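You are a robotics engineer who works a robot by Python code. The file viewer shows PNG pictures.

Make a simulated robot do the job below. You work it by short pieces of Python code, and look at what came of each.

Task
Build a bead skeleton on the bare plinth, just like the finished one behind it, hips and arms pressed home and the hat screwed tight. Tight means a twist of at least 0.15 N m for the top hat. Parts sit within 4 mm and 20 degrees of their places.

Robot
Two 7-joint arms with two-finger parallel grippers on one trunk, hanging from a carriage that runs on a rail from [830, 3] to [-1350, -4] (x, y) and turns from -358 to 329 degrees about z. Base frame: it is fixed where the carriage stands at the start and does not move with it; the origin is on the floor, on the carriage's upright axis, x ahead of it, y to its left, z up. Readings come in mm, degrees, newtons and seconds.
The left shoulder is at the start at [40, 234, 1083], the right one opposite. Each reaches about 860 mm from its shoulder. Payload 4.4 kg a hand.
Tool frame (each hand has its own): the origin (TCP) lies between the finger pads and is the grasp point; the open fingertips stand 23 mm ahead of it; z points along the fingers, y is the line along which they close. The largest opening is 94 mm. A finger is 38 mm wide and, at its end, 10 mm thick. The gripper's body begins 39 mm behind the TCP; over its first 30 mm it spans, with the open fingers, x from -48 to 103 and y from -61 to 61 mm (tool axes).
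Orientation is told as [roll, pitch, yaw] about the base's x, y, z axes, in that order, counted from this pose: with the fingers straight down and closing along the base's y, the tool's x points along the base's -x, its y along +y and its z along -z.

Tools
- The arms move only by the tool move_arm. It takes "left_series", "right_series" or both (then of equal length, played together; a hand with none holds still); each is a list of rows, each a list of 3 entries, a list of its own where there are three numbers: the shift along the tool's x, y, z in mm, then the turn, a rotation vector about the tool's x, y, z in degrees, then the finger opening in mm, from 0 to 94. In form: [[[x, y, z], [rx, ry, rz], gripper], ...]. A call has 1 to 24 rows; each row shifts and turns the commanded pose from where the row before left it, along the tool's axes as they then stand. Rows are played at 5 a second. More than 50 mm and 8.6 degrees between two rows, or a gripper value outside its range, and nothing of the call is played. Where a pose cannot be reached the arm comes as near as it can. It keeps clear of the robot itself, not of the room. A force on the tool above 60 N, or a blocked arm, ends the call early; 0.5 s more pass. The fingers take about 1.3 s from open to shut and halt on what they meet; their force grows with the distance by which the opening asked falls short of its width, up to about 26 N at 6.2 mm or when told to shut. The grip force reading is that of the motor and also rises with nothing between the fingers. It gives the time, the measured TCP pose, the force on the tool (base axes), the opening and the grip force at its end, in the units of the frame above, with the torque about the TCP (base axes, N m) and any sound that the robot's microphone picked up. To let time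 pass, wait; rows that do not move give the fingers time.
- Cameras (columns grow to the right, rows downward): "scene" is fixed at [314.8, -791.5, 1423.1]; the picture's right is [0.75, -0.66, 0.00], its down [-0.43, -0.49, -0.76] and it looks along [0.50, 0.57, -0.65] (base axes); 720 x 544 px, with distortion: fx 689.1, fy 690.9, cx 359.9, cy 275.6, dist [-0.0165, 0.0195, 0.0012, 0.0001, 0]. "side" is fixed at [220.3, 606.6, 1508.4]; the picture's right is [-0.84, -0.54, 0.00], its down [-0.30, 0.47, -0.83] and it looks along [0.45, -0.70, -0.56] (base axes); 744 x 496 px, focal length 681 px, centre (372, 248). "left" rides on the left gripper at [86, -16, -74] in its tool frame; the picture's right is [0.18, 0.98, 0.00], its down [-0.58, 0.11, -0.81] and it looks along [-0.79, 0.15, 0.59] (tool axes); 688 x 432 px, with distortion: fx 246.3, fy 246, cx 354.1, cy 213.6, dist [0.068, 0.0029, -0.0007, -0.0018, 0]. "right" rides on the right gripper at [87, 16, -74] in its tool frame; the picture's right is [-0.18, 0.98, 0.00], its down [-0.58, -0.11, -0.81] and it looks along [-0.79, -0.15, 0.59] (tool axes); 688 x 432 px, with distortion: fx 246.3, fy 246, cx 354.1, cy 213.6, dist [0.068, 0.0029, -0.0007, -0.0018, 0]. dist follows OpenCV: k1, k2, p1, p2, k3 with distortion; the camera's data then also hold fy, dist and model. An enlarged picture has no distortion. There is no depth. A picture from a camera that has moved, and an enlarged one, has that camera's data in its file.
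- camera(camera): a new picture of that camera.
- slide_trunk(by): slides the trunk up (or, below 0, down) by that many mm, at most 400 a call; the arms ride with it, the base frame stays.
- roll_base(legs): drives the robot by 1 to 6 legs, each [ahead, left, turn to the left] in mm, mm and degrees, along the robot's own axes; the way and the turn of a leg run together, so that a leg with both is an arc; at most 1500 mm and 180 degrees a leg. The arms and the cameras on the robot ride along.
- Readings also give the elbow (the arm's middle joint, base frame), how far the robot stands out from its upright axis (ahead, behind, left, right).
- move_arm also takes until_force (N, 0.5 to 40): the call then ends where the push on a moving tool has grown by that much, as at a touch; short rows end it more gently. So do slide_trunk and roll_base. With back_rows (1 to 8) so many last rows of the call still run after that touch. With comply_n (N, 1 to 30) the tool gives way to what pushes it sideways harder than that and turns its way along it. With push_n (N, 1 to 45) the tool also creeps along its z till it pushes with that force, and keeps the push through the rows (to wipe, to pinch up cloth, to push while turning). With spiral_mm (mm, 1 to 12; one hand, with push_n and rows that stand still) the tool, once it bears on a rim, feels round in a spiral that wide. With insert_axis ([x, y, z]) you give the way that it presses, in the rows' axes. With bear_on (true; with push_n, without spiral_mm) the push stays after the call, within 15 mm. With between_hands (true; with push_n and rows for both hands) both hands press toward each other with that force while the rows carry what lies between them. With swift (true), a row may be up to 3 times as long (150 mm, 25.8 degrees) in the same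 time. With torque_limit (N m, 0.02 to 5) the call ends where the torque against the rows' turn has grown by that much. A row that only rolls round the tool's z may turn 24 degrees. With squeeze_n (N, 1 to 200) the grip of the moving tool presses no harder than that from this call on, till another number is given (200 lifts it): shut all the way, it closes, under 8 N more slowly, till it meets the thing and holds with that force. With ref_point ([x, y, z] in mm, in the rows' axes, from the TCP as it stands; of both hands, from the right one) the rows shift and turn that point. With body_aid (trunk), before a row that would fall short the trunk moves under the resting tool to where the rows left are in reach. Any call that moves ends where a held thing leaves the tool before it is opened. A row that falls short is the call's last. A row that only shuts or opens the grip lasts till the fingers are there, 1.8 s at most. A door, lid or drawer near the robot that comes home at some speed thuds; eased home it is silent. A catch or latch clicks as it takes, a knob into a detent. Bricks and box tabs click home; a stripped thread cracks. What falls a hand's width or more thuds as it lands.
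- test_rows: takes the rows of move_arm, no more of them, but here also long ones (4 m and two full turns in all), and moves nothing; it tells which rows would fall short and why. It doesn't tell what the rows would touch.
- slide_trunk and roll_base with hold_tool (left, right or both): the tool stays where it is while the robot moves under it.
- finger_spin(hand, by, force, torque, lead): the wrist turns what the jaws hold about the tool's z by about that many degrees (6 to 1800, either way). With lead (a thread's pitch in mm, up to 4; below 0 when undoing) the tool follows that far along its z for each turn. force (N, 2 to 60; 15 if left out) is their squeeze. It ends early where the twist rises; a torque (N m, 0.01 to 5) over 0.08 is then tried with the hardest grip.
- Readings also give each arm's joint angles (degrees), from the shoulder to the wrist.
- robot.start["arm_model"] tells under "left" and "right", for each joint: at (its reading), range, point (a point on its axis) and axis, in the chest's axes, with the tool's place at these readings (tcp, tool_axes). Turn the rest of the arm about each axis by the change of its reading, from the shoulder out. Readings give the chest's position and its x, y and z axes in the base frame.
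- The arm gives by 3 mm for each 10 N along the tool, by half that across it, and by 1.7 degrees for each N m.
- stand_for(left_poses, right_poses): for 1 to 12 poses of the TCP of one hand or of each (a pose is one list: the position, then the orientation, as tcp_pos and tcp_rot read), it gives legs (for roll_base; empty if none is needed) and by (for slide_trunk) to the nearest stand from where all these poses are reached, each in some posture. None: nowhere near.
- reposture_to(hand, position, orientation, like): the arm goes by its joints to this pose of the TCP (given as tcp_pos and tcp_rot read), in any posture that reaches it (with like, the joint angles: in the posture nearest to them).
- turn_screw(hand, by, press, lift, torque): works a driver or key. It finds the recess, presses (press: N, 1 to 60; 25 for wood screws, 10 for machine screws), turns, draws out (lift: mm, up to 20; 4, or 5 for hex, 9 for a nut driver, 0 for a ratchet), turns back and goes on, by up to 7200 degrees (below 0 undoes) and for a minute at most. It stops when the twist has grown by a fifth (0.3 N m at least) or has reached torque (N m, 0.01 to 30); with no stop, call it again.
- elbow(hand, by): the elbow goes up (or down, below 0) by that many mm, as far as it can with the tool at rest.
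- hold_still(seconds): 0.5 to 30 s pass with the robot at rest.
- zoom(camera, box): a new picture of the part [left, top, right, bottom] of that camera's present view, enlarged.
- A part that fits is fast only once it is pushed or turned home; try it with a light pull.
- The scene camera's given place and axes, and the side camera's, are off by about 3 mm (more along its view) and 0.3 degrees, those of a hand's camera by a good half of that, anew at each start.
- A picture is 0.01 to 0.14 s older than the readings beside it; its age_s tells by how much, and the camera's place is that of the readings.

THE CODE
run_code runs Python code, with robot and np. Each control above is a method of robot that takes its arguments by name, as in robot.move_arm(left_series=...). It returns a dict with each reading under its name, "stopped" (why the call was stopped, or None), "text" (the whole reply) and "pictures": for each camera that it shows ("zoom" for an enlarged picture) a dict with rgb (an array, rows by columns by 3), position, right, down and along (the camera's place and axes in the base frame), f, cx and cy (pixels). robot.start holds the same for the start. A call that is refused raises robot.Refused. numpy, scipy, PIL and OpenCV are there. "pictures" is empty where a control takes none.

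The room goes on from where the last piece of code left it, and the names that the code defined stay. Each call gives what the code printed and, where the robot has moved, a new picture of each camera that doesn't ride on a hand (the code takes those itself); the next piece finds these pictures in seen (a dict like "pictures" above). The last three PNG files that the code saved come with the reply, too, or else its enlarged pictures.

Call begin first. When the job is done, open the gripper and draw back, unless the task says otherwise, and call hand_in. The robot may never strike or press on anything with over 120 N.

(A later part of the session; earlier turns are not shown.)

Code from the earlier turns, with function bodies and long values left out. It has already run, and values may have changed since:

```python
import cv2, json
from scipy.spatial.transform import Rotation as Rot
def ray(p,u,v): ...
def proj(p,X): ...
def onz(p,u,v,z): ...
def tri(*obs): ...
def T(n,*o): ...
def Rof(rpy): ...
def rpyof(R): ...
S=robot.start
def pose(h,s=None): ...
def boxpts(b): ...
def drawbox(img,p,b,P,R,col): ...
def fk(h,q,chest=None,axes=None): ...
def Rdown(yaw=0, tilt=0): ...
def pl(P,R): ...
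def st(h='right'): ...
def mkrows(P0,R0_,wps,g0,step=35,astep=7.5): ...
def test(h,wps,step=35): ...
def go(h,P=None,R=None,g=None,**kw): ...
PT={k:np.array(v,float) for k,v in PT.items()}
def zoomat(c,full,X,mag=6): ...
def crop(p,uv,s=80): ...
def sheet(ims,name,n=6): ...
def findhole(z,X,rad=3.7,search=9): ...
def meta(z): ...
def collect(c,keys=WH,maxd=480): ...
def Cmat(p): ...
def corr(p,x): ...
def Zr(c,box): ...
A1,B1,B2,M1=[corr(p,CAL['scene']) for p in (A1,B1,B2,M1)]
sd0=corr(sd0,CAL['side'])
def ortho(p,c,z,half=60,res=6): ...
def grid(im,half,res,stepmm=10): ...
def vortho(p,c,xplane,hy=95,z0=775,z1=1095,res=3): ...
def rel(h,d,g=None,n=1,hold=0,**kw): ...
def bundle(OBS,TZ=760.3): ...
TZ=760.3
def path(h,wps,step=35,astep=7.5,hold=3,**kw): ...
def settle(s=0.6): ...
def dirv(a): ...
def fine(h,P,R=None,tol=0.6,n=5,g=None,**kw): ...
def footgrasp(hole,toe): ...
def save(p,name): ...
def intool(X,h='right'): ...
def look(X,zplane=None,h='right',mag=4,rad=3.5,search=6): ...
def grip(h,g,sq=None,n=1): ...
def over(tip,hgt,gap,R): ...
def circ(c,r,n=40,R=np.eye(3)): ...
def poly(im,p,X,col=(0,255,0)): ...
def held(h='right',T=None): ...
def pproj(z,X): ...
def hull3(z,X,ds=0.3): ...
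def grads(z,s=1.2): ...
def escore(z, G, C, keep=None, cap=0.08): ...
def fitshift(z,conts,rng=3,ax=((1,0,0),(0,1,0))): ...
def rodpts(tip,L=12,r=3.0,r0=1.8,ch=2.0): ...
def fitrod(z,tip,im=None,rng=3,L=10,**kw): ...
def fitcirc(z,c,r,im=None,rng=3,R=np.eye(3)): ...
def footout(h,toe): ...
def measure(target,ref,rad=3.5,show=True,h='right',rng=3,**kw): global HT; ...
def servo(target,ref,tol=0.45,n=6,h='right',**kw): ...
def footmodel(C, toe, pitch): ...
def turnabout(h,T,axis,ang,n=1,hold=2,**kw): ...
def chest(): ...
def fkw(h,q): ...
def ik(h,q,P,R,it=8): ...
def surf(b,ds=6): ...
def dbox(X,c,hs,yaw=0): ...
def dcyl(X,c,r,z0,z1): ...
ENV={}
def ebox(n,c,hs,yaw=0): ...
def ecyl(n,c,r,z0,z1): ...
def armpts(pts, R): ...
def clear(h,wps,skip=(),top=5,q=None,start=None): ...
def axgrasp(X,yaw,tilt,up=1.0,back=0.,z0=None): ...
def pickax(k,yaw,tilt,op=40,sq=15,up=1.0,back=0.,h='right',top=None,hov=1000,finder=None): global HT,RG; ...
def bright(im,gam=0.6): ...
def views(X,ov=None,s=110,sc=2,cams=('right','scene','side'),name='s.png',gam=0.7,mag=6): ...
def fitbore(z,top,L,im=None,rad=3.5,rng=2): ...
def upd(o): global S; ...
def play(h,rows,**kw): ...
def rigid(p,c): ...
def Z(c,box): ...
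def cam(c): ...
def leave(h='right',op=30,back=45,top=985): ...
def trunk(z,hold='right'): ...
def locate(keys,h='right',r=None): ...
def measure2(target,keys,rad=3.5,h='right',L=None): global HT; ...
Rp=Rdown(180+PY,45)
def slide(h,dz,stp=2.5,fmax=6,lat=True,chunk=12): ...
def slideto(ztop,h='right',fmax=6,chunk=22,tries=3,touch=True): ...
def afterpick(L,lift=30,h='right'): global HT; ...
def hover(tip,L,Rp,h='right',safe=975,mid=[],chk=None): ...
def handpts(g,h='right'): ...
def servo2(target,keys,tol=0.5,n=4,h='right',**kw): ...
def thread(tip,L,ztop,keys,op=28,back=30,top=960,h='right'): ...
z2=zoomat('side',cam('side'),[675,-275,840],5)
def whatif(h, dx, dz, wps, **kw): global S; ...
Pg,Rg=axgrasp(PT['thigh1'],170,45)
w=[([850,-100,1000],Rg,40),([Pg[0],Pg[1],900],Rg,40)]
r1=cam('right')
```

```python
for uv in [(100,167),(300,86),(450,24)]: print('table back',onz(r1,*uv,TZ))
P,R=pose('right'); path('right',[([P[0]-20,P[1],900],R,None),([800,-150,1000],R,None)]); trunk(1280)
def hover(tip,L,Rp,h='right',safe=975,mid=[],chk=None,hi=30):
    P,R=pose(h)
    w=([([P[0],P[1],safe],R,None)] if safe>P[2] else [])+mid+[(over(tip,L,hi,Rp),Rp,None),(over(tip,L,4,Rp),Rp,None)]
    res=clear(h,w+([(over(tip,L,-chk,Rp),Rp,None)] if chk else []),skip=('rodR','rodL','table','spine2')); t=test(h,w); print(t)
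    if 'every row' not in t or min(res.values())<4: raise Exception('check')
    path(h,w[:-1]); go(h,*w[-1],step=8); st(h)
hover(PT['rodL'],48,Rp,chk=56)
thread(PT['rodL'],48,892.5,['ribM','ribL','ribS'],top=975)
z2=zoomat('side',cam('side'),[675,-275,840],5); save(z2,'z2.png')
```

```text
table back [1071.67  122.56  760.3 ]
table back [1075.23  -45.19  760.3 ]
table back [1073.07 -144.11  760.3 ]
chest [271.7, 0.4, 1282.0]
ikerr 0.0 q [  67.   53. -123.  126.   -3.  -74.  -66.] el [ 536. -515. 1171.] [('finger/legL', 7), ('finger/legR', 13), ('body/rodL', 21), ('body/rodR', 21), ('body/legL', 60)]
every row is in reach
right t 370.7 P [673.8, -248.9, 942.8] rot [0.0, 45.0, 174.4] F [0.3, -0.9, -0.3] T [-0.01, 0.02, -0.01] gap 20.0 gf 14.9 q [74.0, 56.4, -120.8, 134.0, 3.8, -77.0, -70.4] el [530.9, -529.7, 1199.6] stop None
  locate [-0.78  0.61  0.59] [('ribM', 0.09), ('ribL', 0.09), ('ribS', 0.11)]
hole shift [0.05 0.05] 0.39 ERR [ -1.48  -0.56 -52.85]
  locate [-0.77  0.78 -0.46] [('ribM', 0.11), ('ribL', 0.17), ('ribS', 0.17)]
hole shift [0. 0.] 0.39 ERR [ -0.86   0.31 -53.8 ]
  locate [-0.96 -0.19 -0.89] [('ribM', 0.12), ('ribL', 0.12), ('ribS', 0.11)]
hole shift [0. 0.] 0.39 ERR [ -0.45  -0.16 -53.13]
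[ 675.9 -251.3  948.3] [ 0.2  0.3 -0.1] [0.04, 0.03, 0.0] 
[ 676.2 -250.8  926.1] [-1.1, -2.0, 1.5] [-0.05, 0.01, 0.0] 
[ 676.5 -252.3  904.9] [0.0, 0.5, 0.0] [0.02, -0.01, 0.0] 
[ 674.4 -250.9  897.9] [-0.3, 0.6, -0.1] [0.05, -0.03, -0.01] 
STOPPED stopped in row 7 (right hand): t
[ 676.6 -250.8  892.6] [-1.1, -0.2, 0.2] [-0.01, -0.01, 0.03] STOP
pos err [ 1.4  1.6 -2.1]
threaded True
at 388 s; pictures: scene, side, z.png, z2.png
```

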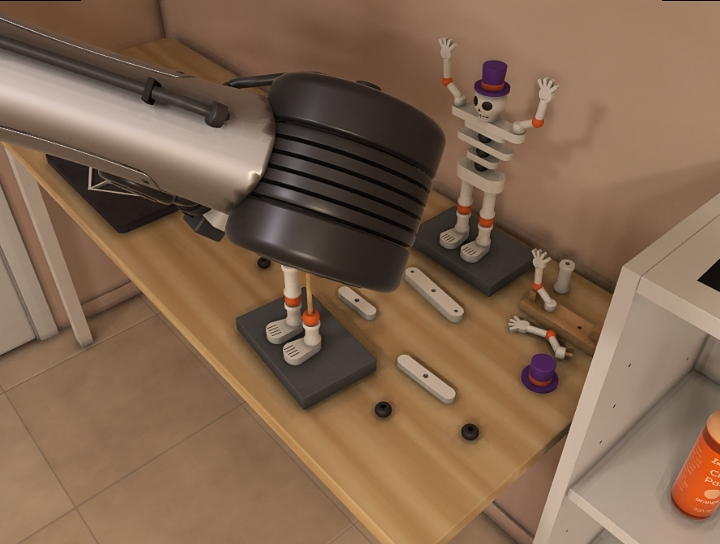

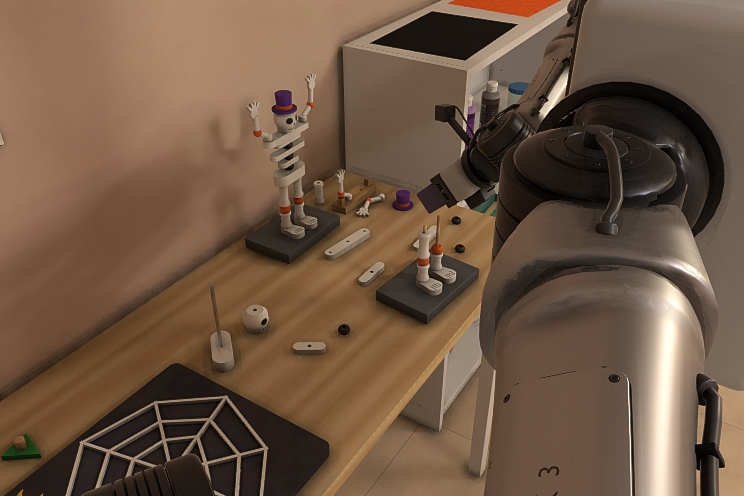

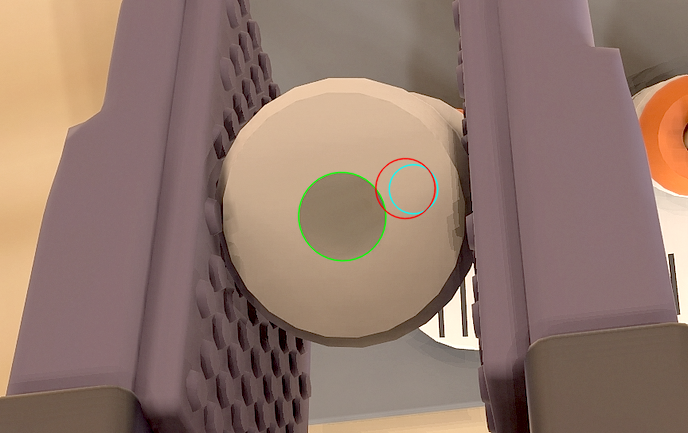

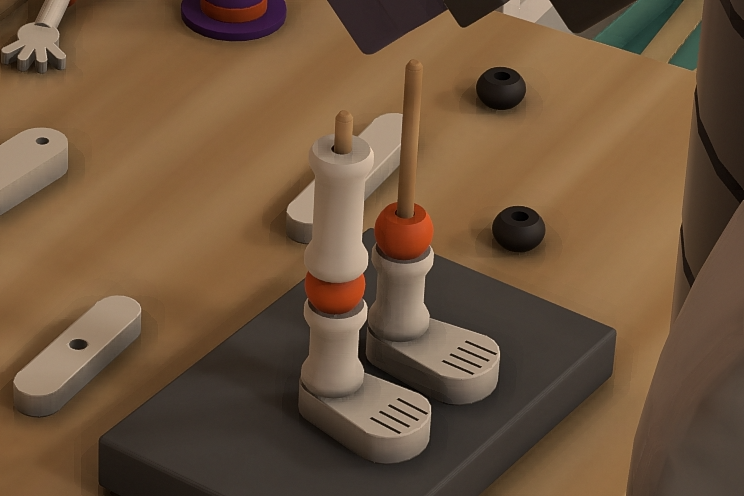

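```python
ecyl('legL',PT['rodL'],11,782,893)
w=[([780,-380,1000],Rdown(180,45),40),([920,-470,930],Rdown(180,45),40)]
clear('right',w); print(test('right',w)); path('right',w); st()
C1=cam('right'); save(C1,'r.png'); t=locate(['thigh2','shR','shC'],r=C1)
C1a=zoomat('right',C1,[960,-460,790],2.5); save(C1a,'z.png')
```

```text
ikerr 0.3 q [  86.   53. -127.   74.   38.  -14. -106.] el [ 554. -518. 1249.] [('finger/rodR', 43), ('finger/rodL', 43), ('finger/arm1', 52), ('finger/legL', 56), ('wrist/shelf', 71)]
every row is in reach
pos err [-0.3 -2.1 -0.6]
right t 391.5 P [920.3, -467.9, 930.6] rot [0.0, 45.4, 180.0] F [0.9, 0.0, -0.6] T [0.0, 0.01, -0.02] gap 40.0 gf 0.1 q [84.9, 53.8, -125.8, 74.3, 36.9, -14.7, -105.3] el [553.6, -518.6, 1244.4] stop None
weak shR 0.19810918836688535
  locate [-0.62  0.63  0.02] [('thigh2', 0.06), ('shC', 0.05)]
at 392 s; pictures: scene, side, r.png, z.png
```

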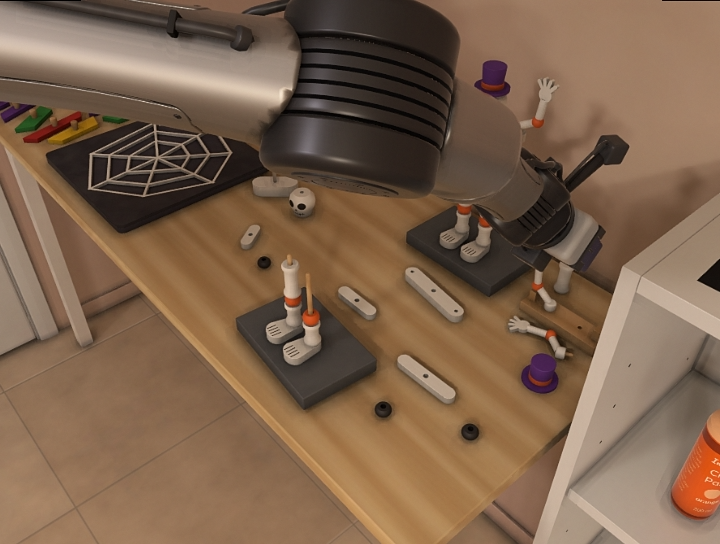

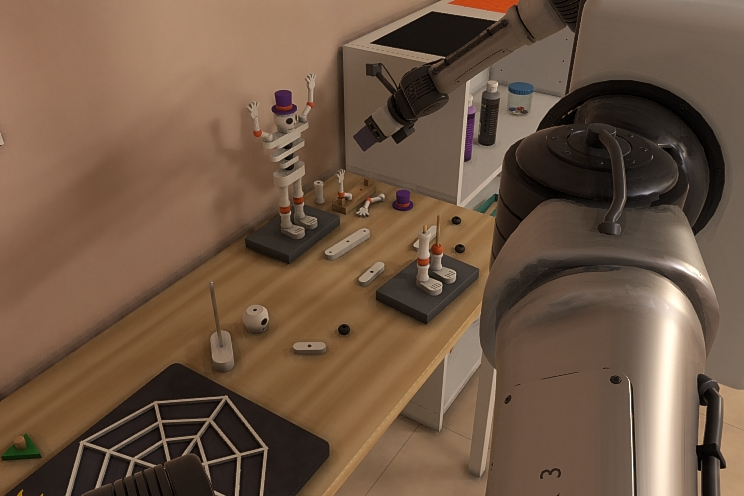

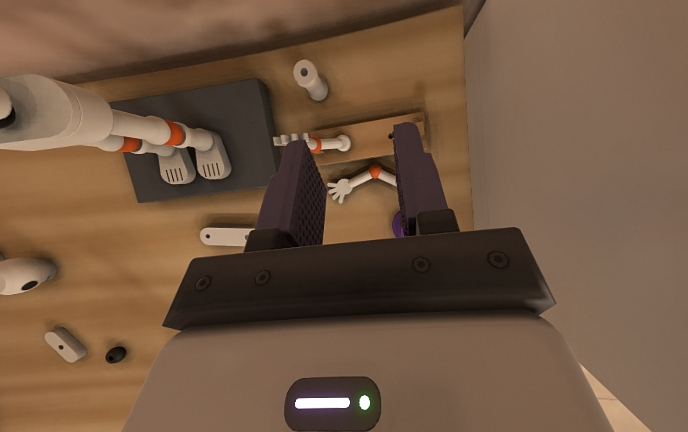

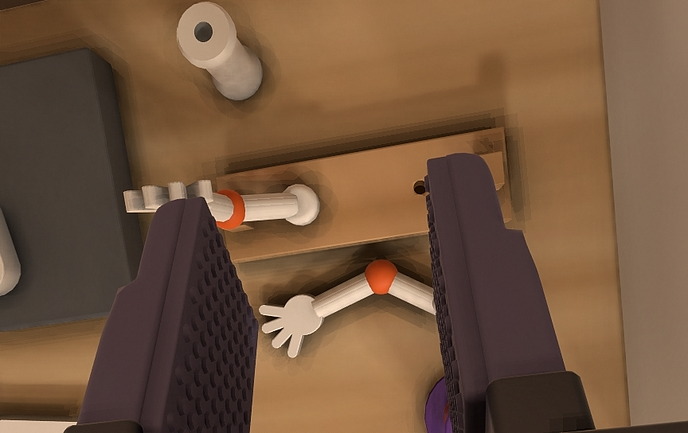

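```python
grip('right',94,None,2); settle()
C1=cam('right'); t=locate(['thigh2','shC','shL'],r=C1)
def onplane(p,u,v,ax,val):
    o,d=ray(p,u,v); return o+d*(val-o[ax])/d[ax]
print('table corner',onz(C1,462,5,TZ),onz(C1,470,200,TZ),'back',onz(C1,300,44,TZ))
print('shelf back edge',onplane(C1,467,35,1,-598),onplane(C1,486,2,1,-598))
print('shelf top back (side cam)',onplane(sd0,343,46,2,1052),onplane(sd0,467,68,2,1052))
C1a=zoomat('right',C1,[925,-468,768],5); C1b=zoomat('right',C1,[966,-440,810],4)
save(grid(ortho(C1a,[925,-468],TZ+7,60,8),60,8),'o.png'); save(C1b,'z.png')
fs=cam('side'); zs=zoomat('side',fs,[966,-440,810],6); save(zs,'z2.png')
```

```text
weak shC 0.20701091309176112
weak shL 0.22587390036205107
  locate [-0.56  0.69 -0.05] [('thigh2', 0.03)]
table corner [1074.23 -569.23  760.3 ] [ 888.46 -568.23  760.3 ] back [1075.32 -406.93  760.3 ]
shelf back edge [1082.94 -598.    679.77] [1082.44 -598.    738.16]
shelf top back (side cam) [1072.69 -585.27 1052.  ] [ 785.47 -602.93 1052.  ]
at 394 s; pictures: scene, side, o.png, z.png, z2.png
```

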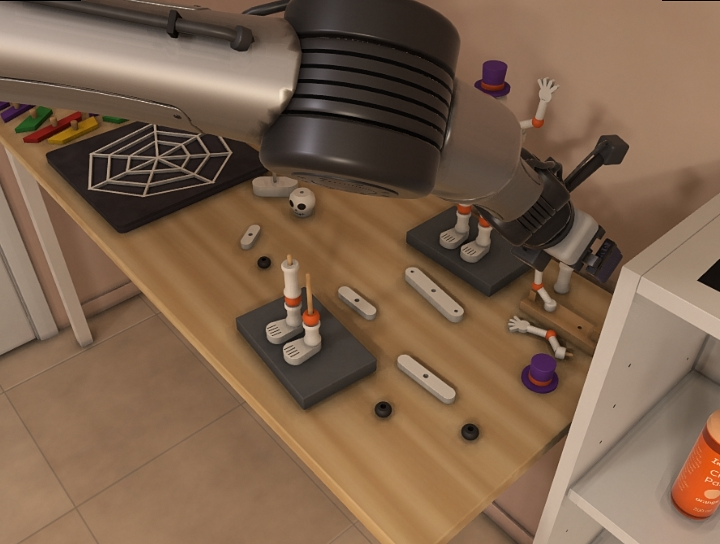

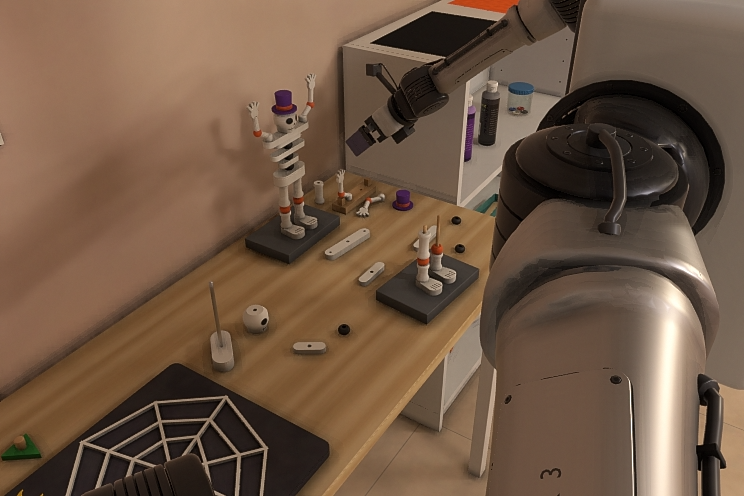

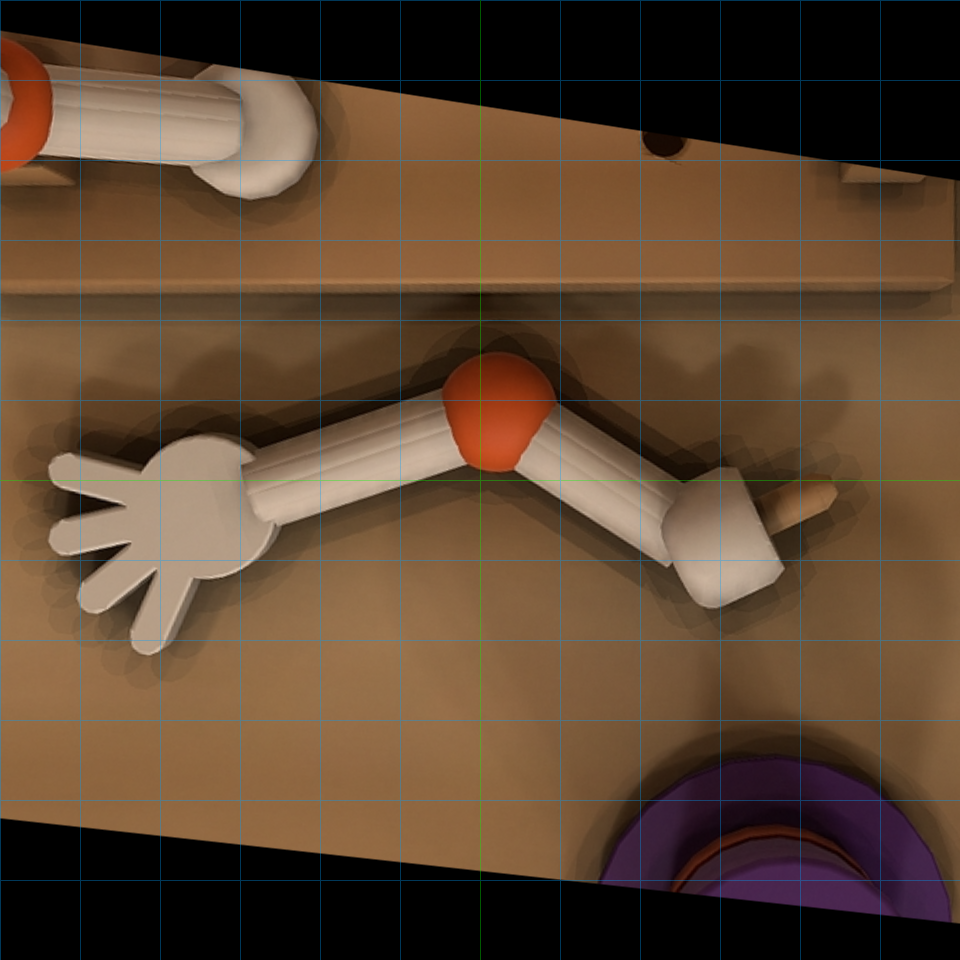

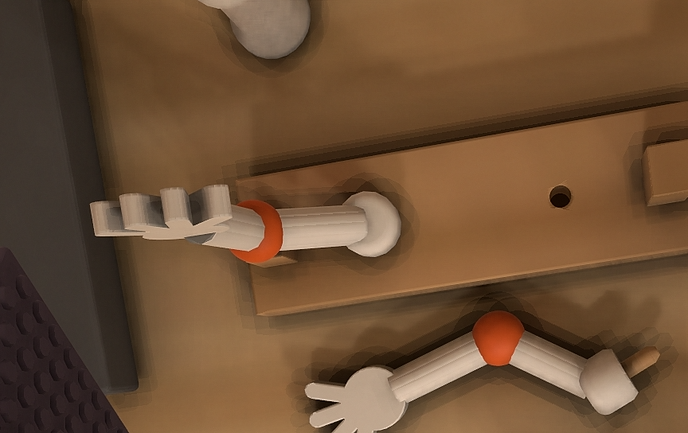

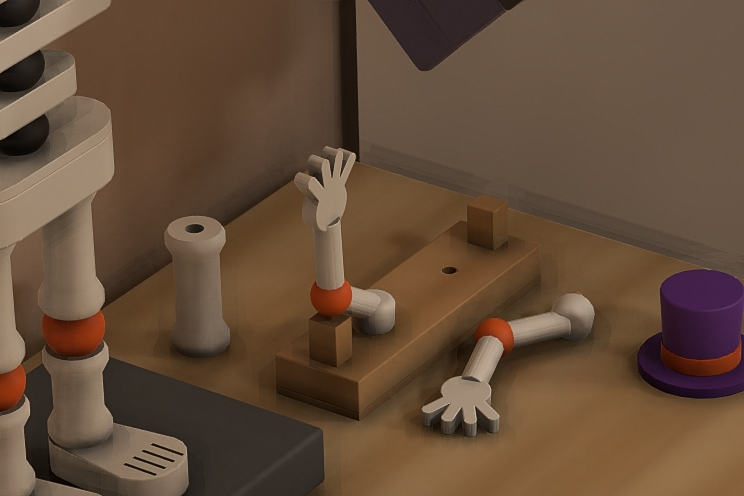

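```python
ebox('wall',[1183,0,1000],[100,2000,1000]); ebox('shelf',[932,-890,527],[152,300,527])
ebox('arm1',[966.5,-413,828],[6,17,37]); ebox('arm1b',[966.5,-432,790],[8,20,14]); ebox('rack',[967,-467,TZ+8],[18,60,8]); ebox('rackb',[967,-519,TZ+22],[6,6,8]); ebox('rackb2',[967,-416,TZ+22],[6,6,8])
ebox('marms',[988,-279,1046],[8,96,36]); ebox('mbody',[988,-279,960],[15,60,45]); ecyl('mhead',[988,-279],24,990,1064); ebox('marms2',[988,-279,1005],[9,84,18])
def handclear(P,R,g,skip=(),h='right'):
    hp=handpts(g,h); parts={k:(X[::2]@R.T+P,0) for k,X in hp.items()}; parts['wrist']=(np.array([[0,0,-162.],[0,0,-130]])@R.T+P,58); best=(1e9,'')
    for pn,(X,rad) in parts.items():
        for en,f in ENV.items():
            if en in skip or (en=='table' and pn=='finger'): continue
            d=f(X).min()-rad
            if d<best[0]: best=(round(float(d),1),pn+'/'+en)
    return best
def grasp2(X,z,yaw,tilt,tp):
    R=Rdown(yaw,tilt); return np.array([X[0],X[1],z])-R@np.array(tp,float),R
out=[]
near=['wall','shelf','arm1','arm1b','rack','rackb','rackb2','marms','mbody','mhead','marms2','mplinth','mlegs','table']
skip=[k for k in ENV if k not in near]
for yaw in range(-90,270,15):
    for tl in (-30,-20,-10,0,10,20,30,40):
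        for tp in ([0,0,13],[-10,0,13],[10,0,13],[0,0,-2]):
            P,R=grasp2(PT['thigh2'],TZ+45,yaw,tl,tp); out.append((*handclear(P,R,34,skip),yaw,tl,tp))
out.sort(key=lambda x:-x[0])
for o in out[:22]: print(o)
print([o for o in out if o[4]==[0,0,-2]][:5])
```

```text
(9.4, 'body/arm1', 15, -10, [0, 0, -2])
(7.5, 'body/arm1', 15, -20, [10, 0, 13])
(4.1, 'body/arm1', 75, -30, [0, 0, 13])
(4.1, 'body/arm1', 75, -20, [-10, 0, 13])
(4.1, 'body/arm1', 255, 20, [10, 0, 13])
(4.1, 'body/arm1', 255, 30, [0, 0, 13])
(4.0, 'wrist/marms', 15, -10, [0, 0, 13])
(4.0, 'body/arm1', 75, -30, [-10, 0, 13])
(4.0, 'body/arm1', 75, -30, [0, 0, -2])
(4.0, 'body/arm1', 75, -10, [-10, 0, 13])
(4.0, 'body/arm1', 255, 30, [10, 0, 13])
(4.0, 'body/arm1', 255, 30, [0, 0, -2])
(4.0, 'body/arm1', 255, 40, [-10, 0, 13])
(3.9, 'wrist/arm1', 0, -20, [0, 0, -2])
(3.9, 'wrist/marms2', 0, -10, [0, 0, -2])
(3.9, 'body/wall', 30, -10, [10, 0, 13])
(3.9, 'body/arm1', 75, -30, [10, 0, 13])
(3.9, 'body/arm1', 75, -20, [0, 0, 13])
(3.9, 'body/arm1', 75, -20, [10, 0, 13])
(3.9, 'body/arm1', 75, -20, [0, 0, -2])
(3.9, 'body/arm1', 255, 30, [-10, 0, 13])
(3.9, 'body/arm1', 255, 40, [0, 0, -2])
[(9.4, 'body/arm1', 15, -10, [0, 0, -2]), (4.0, 'body/arm1', 75, -30, [0, 0, -2]), (4.0, 'body/arm1', 255, 30, [0, 0, -2]), (3.9, 'wrist/arm1', 0, -20, [0, 0, -2]), (3.9, 'wrist/marms2', 0, -10, [0, 0, -2])]
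at 394 s; pictures: none, as the robot has not moved
```

```python
def sph(c,r,n=14):
    a,b=np.meshgrid(np.linspace(0,2*np.pi,2*n,endpoint=False),np.linspace(-np.pi/2,np.pi/2,n)); return np.array(c)+r*np.stack([np.cos(a)*np.cos(b),np.sin(a)*np.cos(b),np.sin(b)],-1).reshape(-1,3)
def cyl(a,b,r,n=24):
    a=np.array(a,float);b=np.array(b,float); d=(b-a)/np.linalg.norm(b-a); u=np.cross(d,[0,1,0.01]); u/=np.linalg.norm(u); Rm=np.array([u,np.cross(d,u),d]).T
    return np.vstack([circ(a,r,n,Rm),circ(b,r,n,Rm)])
RXZ=np.array([[1,0,0],[0,0,1],[0,-1,0.]]).T
PTH=4.0
def slab(c,r): return np.vstack([circ([c[0],s*PTH,c[1]],r,24,RXZ) for s in(1,-1)])
ARM=dict(sh=np.vstack([circ([0,0,zz],rr,24) for zz,rr in((0,7),(2,7.7),(6,8),(9.5,7.7),(12,6),(13.3,3.5))]),peg=np.vstack([circ([0,0,zz],rr,16) for zz,rr in((0,2.4),(-8.3,2.4),(-10,1.4))]),
  el=sph([26.3,0,23.7],7),up=cyl([4,0,9.5],[22,0,21],5),fo=cyl([27,0,29],[29.7,0,54],5),palm=slab([30.5,61.5],9))
for i,tp in enumerate([(42.3,76.0),(34.7,79.5),(26.3,79.5),(18.7,76.0)]): ARM['f%d'%i]=np.vstack([slab(tp,2.2),slab([30.5+(tp[0]-30.5)*.5,61.5+(tp[1]-61.5)*.5],2.2)])
def drawarm(im,z,O,Ra,keys=None,col=(0,255,0)):
    for k in keys or ARM:
        X=ARM[k]@Ra.T+O; i=cv2.convexHull(pproj(z,X).astype(np.float32),returnPoints=False)[:,0]; poly(im,z,X[np.r_[i,i[0]]],col)
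def fitarm(zs,O,Ra,keys=('sh','el','fo','palm','f0','f1','f2','f3'),free=(0,1,2,3,4,5),w=None):
    from scipy.optimize import minimize
    for sig in (3,1.5):
        Gs=[grads(z,sig) for z in zs]
        Cs=[[(hull3(z,ARM[k]@Ra.T+O,0.6)-O)@Ra for k in keys] for z in zs]
        def un(x):
            v=np.zeros(6); v[list(free)]=x; R2=Rot.from_rotvec(v[3:],degrees=True).as_matrix()@Ra; c=np.array([15,0,30.]); return O+v[:3]+Ra@c-R2@c,R2
        def f(x):
            O2,R2=un(x); return -sum(escore(z,G,C@R2.T+O2)*len(C)**.5 for z,G,CC in zip(zs,Gs,Cs) for C in CC)
        n=len(free); r=minimize(f,np.zeros(n),method='Nelder-Mead',options=dict(initial_simplex=np.vstack([np.zeros(n),np.diag([1. if i<3 else 2. for i in free])]),xatol=.02,fatol=1e-3,maxfev=900))
        O,Ra=un(r.x)
    return O,Ra
def Rz(a): return Rot.from_euler('z',a,degrees=True).as_matrix()
def showarm(zs,O,Ra,name='s.png',keys=None):
    ims=[]
    for z in zs:
        im=z['rgb'].copy(); drawarm(im,z,O,Ra,keys); uv=pproj(z,O+Ra@np.array([18,0,35.])); ims.append(cv2.resize(crop({'rgb':im},uv,170),None,fx=1.4,fy=1.4))
    sheet(ims,name,3)
zsc=corr(B2,np.zeros(6)); 
O1,R1a=fitarm([C1b,zs],np.array([966.1,-442.9,776.3]),Rz(88)); print(O1,Rot.from_matrix(R1a).as_euler('xyz',degrees=True))
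showarm([C1b,zs],O1,R1a)
X,s=fitcirc(C1b,PT['rackhole'],2.6); print(X,s,PT['rackhole'])
for rr in(2.3,2.5,2.7,2.9,3.1): print(rr,fitcirc(C1b,X,rr,None,.5)[1])
```

```text
[ 966.93 -441.62  777.26] [-3.05 -1.3  87.51]
[ 966.85 -490.88  776.57] 0.7135090501669935 [ 967.1  -491.78  776.57]
2.3 0.5812607159978532
2.5 0.6610486426258361
2.7 0.7403940686987664
2.9 0.7073686178480326
3.1 0.5790175906370874
at 394 s; pictures: s.png
```

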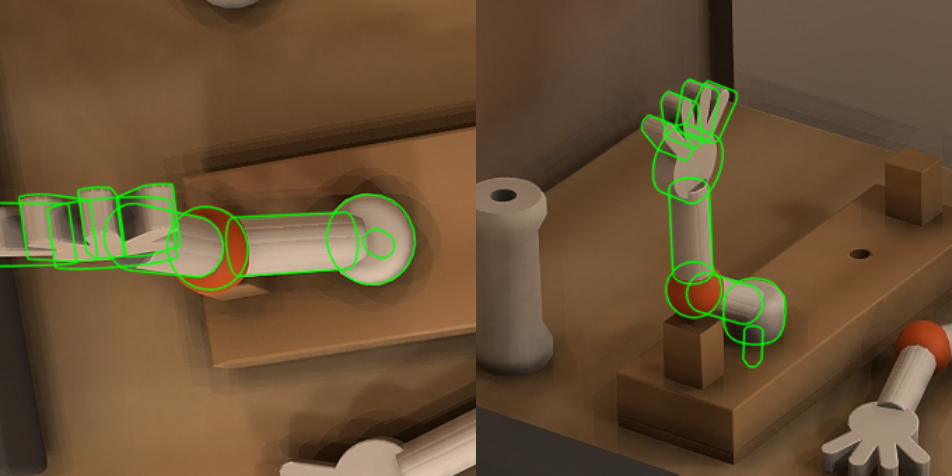

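```python
O1=O1-t; H2=np.array([966.85,-490.88,776.57])-t
def armgrasp(O,Ra,tilt,tp=(0,0,2),flip=False):
    yaw=np.degrees(np.arctan2(Ra[1,0],Ra[0,0]))+(180 if flip else 0); R=Rdown(yaw,tilt)
    return O+Ra@np.array([30.5,0,61.5])-R@np.array(tp,float),R
skip2=skip+['arm1']
for tl in(-10,-15,-20,-25,-30):
    P,R=armgrasp(O1,R1a,tl); P2,R2=armgrasp(H2,Rz(-90),tl); print(tl,handclear(P,R,26,skip2),handclear(P+[0,0,55],R,26,skip2),handclear(P2,R2,26,skip2+['arm1b']),handclear(P2+[0,0,55],R2,26,skip2+['arm1b']))
Pg,Rg=armgrasp(O1,R1a,-22); P2,R2=armgrasp(H2,Rz(-90),-22)
w=[([860,-440,950],Rdown(135,10),26),([900,-435,915],Rg,26),(Pg+[0,0,55],Rg,26),(Pg,Rg,26),(Pg+[0,0,30],Rg,26),([890,-455,900],Rg,None),([880,-470,900],Rdown(0,-22),None),([890,-490,900],R2,None),(P2+[0,0,30],R2,None),(P2,R2,None)]
for dx,dz in((0,-60),(50,-60),(80,-30),(80,0)):
    for n in(4,10): whatif('right',dx,dz,w[:n],skip=('arm1','table'))
```

```text
-10 (11.0, 'wrist/marms') (4.9, 'wrist/marms') (28.3, 'finger/rackb') (30.7, 'body/shelf')
-15 (13.5, 'finger/arm1b') (16.0, 'wrist/marms') (26.8, 'finger/rackb') (36.3, 'cam/marms2')
-20 (12.5, 'finger/arm1b') (26.8, 'wrist/marms') (25.4, 'finger/rackb') (33.8, 'wrist/marms')
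-25 (11.6, 'finger/arm1b') (32.0, 'cam/shelf') (24.1, 'wrist/marms') (20.8, 'wrist/marms')
-30 (10.9, 'finger/arm1b') (28.9, 'cam/shelf') (14.7, 'wrist/marms') (8.3, 'wrist/marms')
ikerr 1414.1 q [ -66.  -23. -147.    2. -164. -115.  172.] el [  -8.  -73. 1112.] [('wrist/mlegs', -27), ('fore/mlegs', -19), ('wrist/mbody', -3), ('fore/mbody', 9), ('finger/arm1b', 9)]
ikerr 1414.1 q [  99.   26. -147.    7. -164.  -64.   18.] el [ 658. -378. 1252.] [('wrist/mlegs', -27), ('fore/mlegs', -19), ('cam/shelf', -7), ('cam/arm1', -3), ('wrist/mbody', -3)]
ikerr 0.0 q [  75.   35. -113.   34.  135.  -65. -102.] el [ 671. -425. 1131.] [('finger/arm1b', 9), ('body/arm1', 11), ('cam/shelf', 13), ('finger/rackb2', 23), ('finger/thigh2', 30)]
ikerr 0.1 q [  81.   31. -138.   34.  108.  -57.   98.] el [ 688. -404. 1151.] [('cam/shelf', -7), ('cam/arm1', -3), ('finger/arm1b', 9), ('wrist/shelf', 10), ('body/arm1', 11)]
ikerr 0.0 q [  72.   41. -109.   44.  129.  -60.  -99.] el [ 679. -453. 1153.] [('finger/arm1b', 9), ('body/arm1', 11), ('cam/shelf', 13), ('finger/rackb2', 23), ('finger/thigh2', 30)]
ikerr 0.0 q [  76.   38. -122.   44.   88.  -59.  106.] el [ 692. -441. 1166.] [('cam/shelf', -7), ('cam/arm1', -3), ('finger/arm1b', 9), ('wrist/shelf', 10), ('body/arm1', 11)]
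ikerr 0.0 q [  67.   37. -105.   36.  129.  -61. -103.] el [ 683. -433. 1155.] [('finger/arm1b', 9), ('body/arm1', 11), ('cam/shelf', 13), ('finger/rackb2', 23), ('finger/thigh2', 30)]
ikerr 0.0 q [  71.   35. -117.   36.   87.  -57.  103.] el [ 694. -422. 1165.] [('cam/shelf', -7), ('cam/arm1', -3), ('finger/arm1b', 9), ('wrist/shelf', 10), ('body/arm1', 11)]
at 394 s; pictures: none, as the robot has not moved
```

```python
def base(x,hold='right'):
    d=x-S['chest position'][0]
    upd(robot.roll_base(legs=[[float(d),0,0]],**({'hold_tool':hold} if hold else {}))); settle(); print('chest',S['chest position'],S['stopped'])
w=[([850,-420,970],Rdown(150,25),26)]; clear('right',w); path('right',w)
trunk(1230); base(342); st()
w=[([870,-410,950],Rdown(110,0),26),([900,-412,915],Rg,26),(Pg+[0,0,55],Rg,26)]
clear('right',w+[(Pg,Rg,26)],skip=('arm1','table'),top=7); print(test('right',w+[(Pg,Rg,26)]))
```

```text
ikerr 0.0 q [  97.   54. -130.   93.   63.  -50.  -95.] el [ 553. -521. 1297.] [('finger/arm1', 65), ('body/shelf', 82), ('wrist/shelf', 84), ('fore/shelf', 86), ('body/marms', 87)]
pos err [-1.  -0.1 -2.4]
chest [271.9, 0.5, 1233.7]
chest [340.0, 1.4, 1232.2] None
right t 400.9 P [850.9, -420.5, 971.1] rot [-0.2, 24.7, 149.6] F [-0.6, 0.4, -0.6] T [0.01, 0.0, -0.05] gap 25.9 gf 0.1 q [99.1, 67.6, -120.8, 110.4, 58.6, -62.8, -95.3] el [551.3, -569.4, 1243.0] stop None
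ikerr 0.0 q [  72.   41. -104.   43.  124.  -63.  -97.] el [ 669. -454. 1134.] [('finger/arm1b', 9), ('body/arm1', 11), ('finger/rackb2', 23), ('finger/thigh2', 30), ('body/marms', 31), ('body/marms2', 33), ('cam/shelf', 34)]
every row is in reach
at 401 s; pictures: scene, side
```

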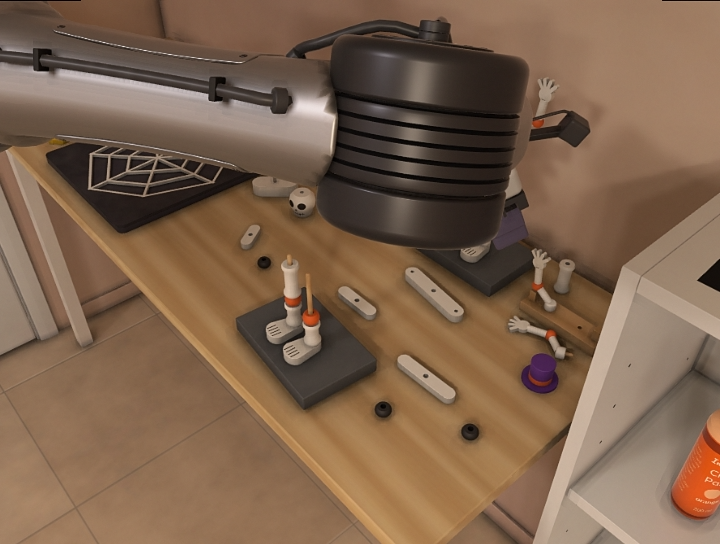

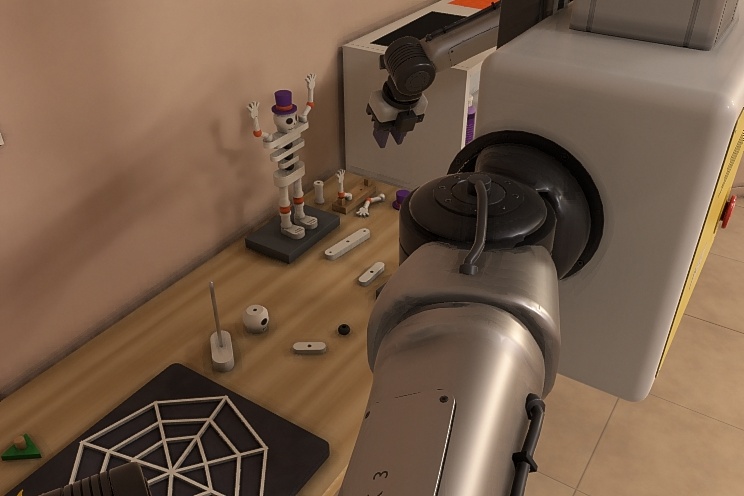

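```python
path('right',w[:2],step=25); st()
clear('right',w[2:]+[(Pg,Rg,26)],skip=('arm1','table'),top=7)
path('right',w[2:],step=12); st()
r=cam('right'); save(r,'r.png'); za=zoomat('right',r,O1+R1a@np.array([18,0,45.]),2.5)
Oa,Ra=fitarm([za],O1,R1a,free=(0,1),keys=('sh','el','f0','f1','f2','f3')); print(Oa-O1); showarm([za],Oa,Ra)
```

```text
right t 403.9 P [900.9, -410.5, 914.4] rot [-0.1, -21.8, 87.5] F [0.1, 0.1, -0.4] T [0.01, 0.01, 0.01] gap 25.9 gf 0.1 q [82.7, 57.8, -107.4, 75.5, 115.8, -60.3, -80.3] el [602.6, -534.8, 1195.5] stop None
ikerr 0.0 q [  72.   41. -103.   43.  124.  -64.  -97.] el [ 668. -454. 1134.] [('finger/arm1b', 9), ('body/arm1', 11), ('finger/rackb2', 23), ('body/marms', 30), ('finger/thigh2', 30), ('body/marms2', 32), ('cam/shelf', 34)]
pos err [ 0.96  0.36 -1.75]
right t 405.8 P [964.5, -414.2, 898.0] rot [0.3, -22.3, 87.6] F [-0.3, -1.6, 0.0] T [0.02, 0.0, -0.02] gap 25.9 gf 0.1 q [77.7, 45.6, -102.5, 52.1, 120.5, -66.6, -90.5] el [657.3, -480.6, 1166.1] stop None
[0.15 0.65 0.  ]
at 406 s; pictures: scene, side, r.png, s.png
```

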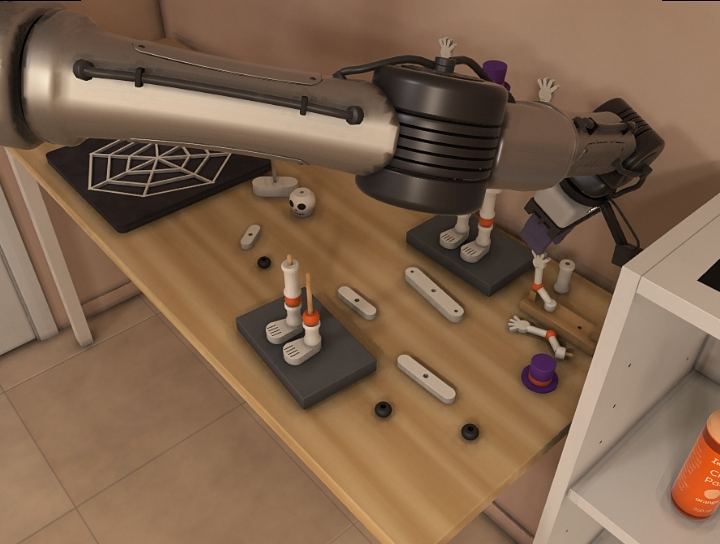

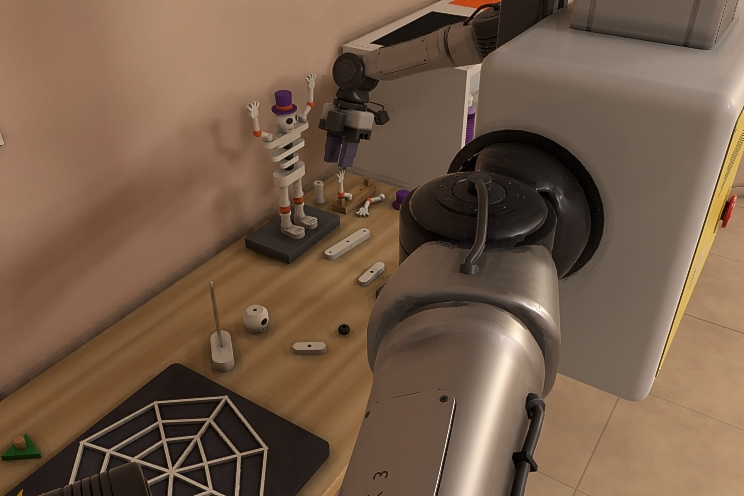

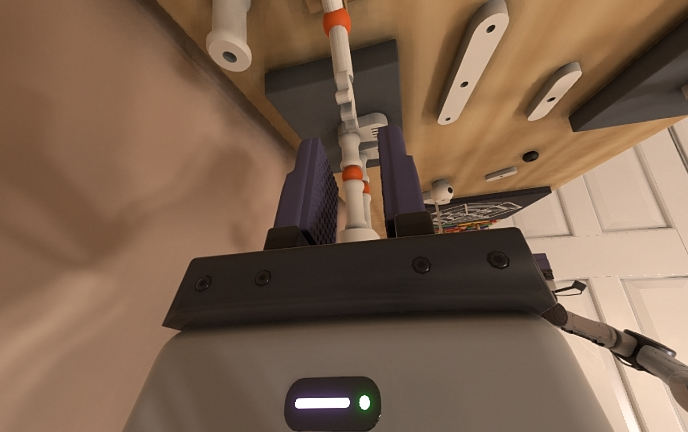

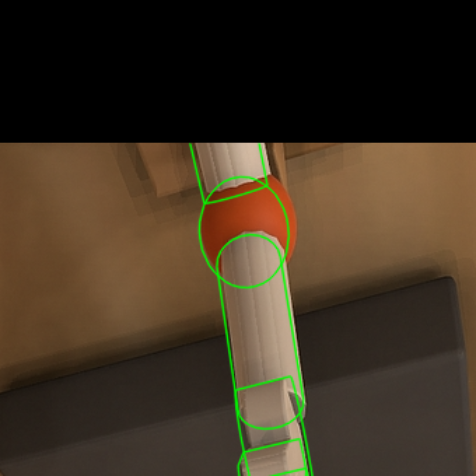

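```python
go('right',Pg+[-0.3,0,0],Rg,step=4,until_force=4); settle(); st()
grip('right',0,20,3); st()
P,R=pose('right'); AO=intool(O1); AR=R.T@R1a
o=rel('right',[0,0,14],n=8,until_force=8); settle(); st()
if not o['stopped']: rel('right',[0,0,16],n=3,hold=2)
def heldarm(h='right'):
    P,R=pose(h); return P+R@AO,R@AR
def armviews(cams=('right','side','scene'),h='right',keys=('sh','el','peg','up'),free=(0,1,2,3,4,5),fit=True):
    global AO,AR
    O,Ra=heldarm(h); zs=[zoomat(c,cam(c),O+Ra@np.array([10,0,15.]),6 if c in('side','scene') else 3) for c in cams]; zs=[z for z in zs if z is not None]
    if fit:
        O2,R2=fitarm(zs,O,Ra,keys=keys,free=free); print('shift',O2-O,'rot',Rot.from_matrix(R2@Ra.T).as_rotvec(degrees=True)); O,Ra=O2,R2
    ims=[]
    for z in zs:
        im=bright(z['rgb'],.8); drawarm(im,z,O,Ra,('sh','el','peg','up','fo')); ims.append(cv2.resize(crop({'rgb':im},pproj(z,O+Ra@np.array([10,0,10.])),120),None,fx=1.9,fy=1.9))
    sheet(ims,'s.png',3); return O,Ra,zs
O,Ra,zs=armviews()
```

```text
pos err [0.16 0.86 2.15]
right t 409.8 P [965.0, -414.7, 839.2] rot [-0.1, -21.9, 87.5] F [0.4, -0.1, 0.7] T [0.02, 0.01, 0.01] gap 25.9 gf 0.0 q [72.3, 41.1, -103.0, 43.6, 123.4, -63.6, -96.5] el [669.6, -454.5, 1130.0] stop None
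right t 411.7 P [965.3, -414.4, 840.0] rot [-0.2, -21.8, 87.2] F [0.7, 0.5, -0.3] T [0.08, -0.06, 0.02] gap 9.0 gf 18.1 q [72.2, 41.2, -102.9, 43.8, 123.3, -63.4, -96.1] el [669.6, -454.5, 1130.0] stop None
right t 414.4 P [966.2, -414.4, 854.4] rot [-0.1, -21.9, 87.4] F [-0.6, -0.8, 0.8] T [0.04, -0.01, -0.02] gap 9.0 gf 18.1 q [73.6, 42.5, -102.8, 46.4, 122.3, -63.9, -94.4] el [663.6, -462.9, 1138.8] stop None
shift [-0.87 -0.32 -0.17] rot [0.53 1.55 3.84]
at 416 s; pictures: scene, side, s.png
```

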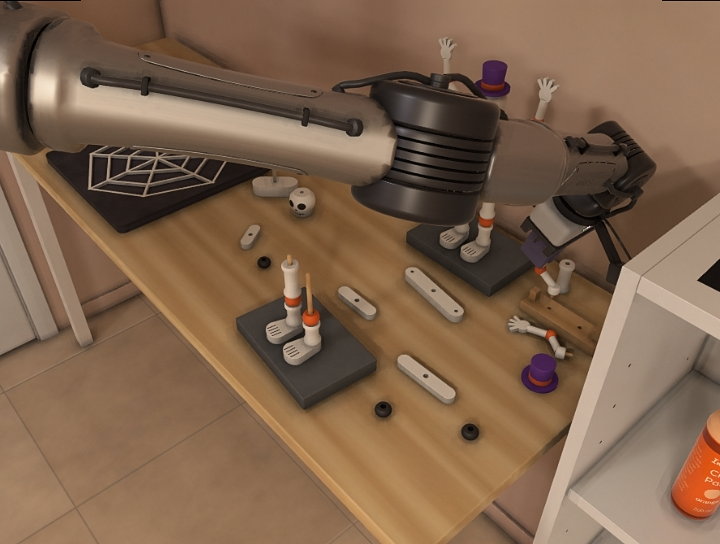

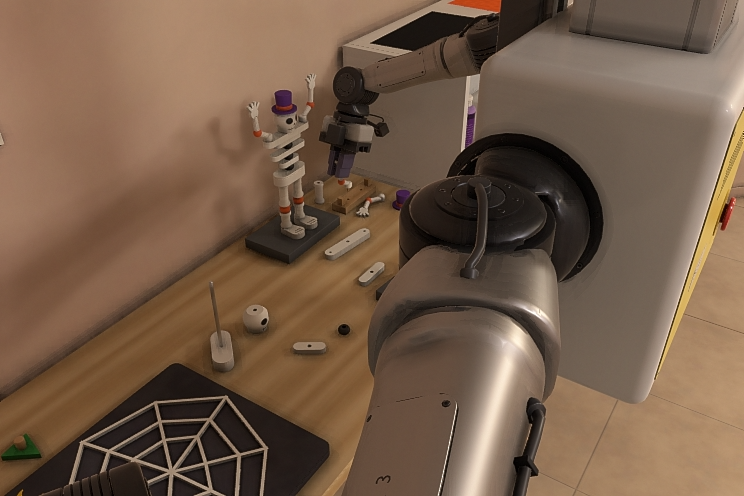

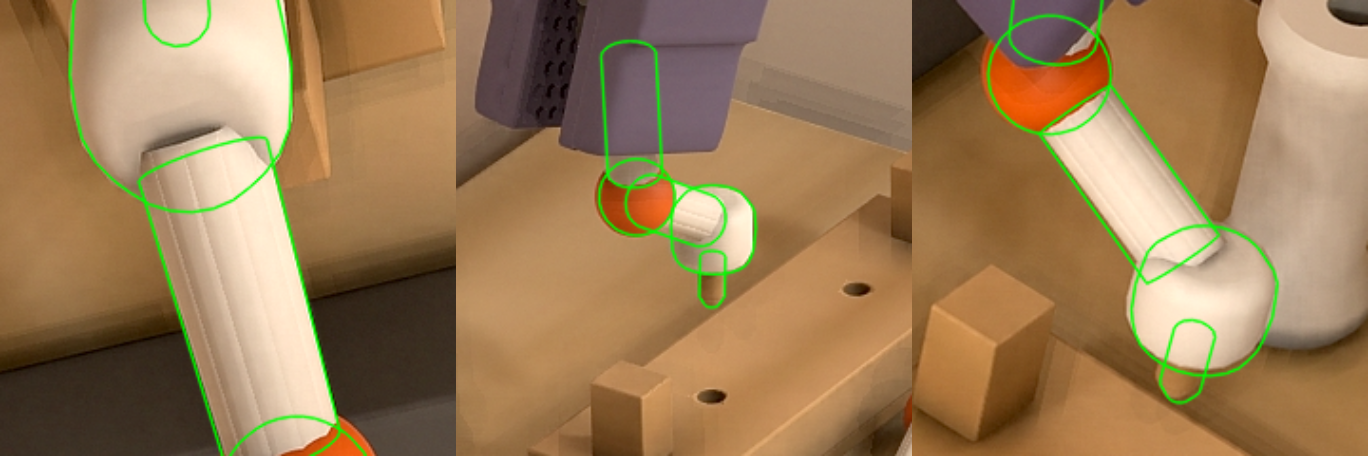

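```python
def setarm(O,Ra,h='right'):
    global AO,AR
    P,R=pose(h); AO=R.T@(O-P); AR=R.T@Ra
def forarm(O,Ra):
    R=Ra@AR.T; return np.array(O)-R@AO,R
setarm(O,Ra); ENV.pop('arm1'); ENV.pop('arm1b')
Rt=Rz(-90)@Rot.from_euler('y',1.5,degrees=True).as_matrix()
P2,R2=forarm(H2+[0,0,30],Rt); print(P2,rpyof(R2))
P,R=pose('right')
w=[([P[0],P[1],895],R,None),([885,-412,905],R,None),([880,-430,905],Rdown(20,-22),None),([885,-490,905],Rdown(-45,-22),None),([900,-520,905],R2,None),([P2[0],P2[1],900],R2,None),(P2,R2,None)]
res=clear('right',w,top=7); print(test('right',w))
if min(res.values())>15:
    path('right',w[:3],step=20); st(); res=clear('right',w[3:],top=5)
    if min(res.values())>15:
        path('right',w[3:],step=20); st(); O,Ra,zs=armviews()
```

```text
[ 966.47 -523.4   867.74] [  1.11 -18.39 -94.55]
ikerr 0.0 q [  78.   43. -109.   48.   82.  -67.  107.] el [ 669. -463. 1158.] [('body/marms', 32), ('cam/shelf', 34), ('body/marms2', 34), ('wrist/marms', 35), ('body/shelf', 35), ('cam/marms2', 36), ('finger/shelf', 40)]
every row is in reach
right t 419.4 P [878.7, -429.8, 905.9] rot [0.0, -22.0, 19.7] F [0.5, 0.1, 0.5] T [-0.03, 0.0, 0.01] gap 9.0 gf 18.7 q [91.1, 66.0, -120.2, 95.0, 81.8, -39.3, 13.7] el [559.9, -564.3, 1214.9] stop None
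ikerr 0.0 q [  79.   42. -111.   47.   84.  -66.  107.] el [ 671. -463. 1161.] [('wrist/marms', 35), ('body/shelf', 35), ('cam/marms2', 36), ('finger/shelf', 40), ('cam/mbody', 46)]
right t 424.8 P [967.6, -522.9, 867.8] rot [1.2, -18.4, -94.1] F [0.3, -0.2, 0.0] T [-0.01, 0.0, 0.01] gap 9.0 gf 18.5 q [77.7, 42.2, -108.8, 47.1, 82.3, -66.7, 106.2] el [671.8, -461.0, 1157.8] stop None
shift [0.32 0.29 0.15] rot [ 0.23 -2.09  1.63]
at 425 s; pictures: scene, side, s.png
```

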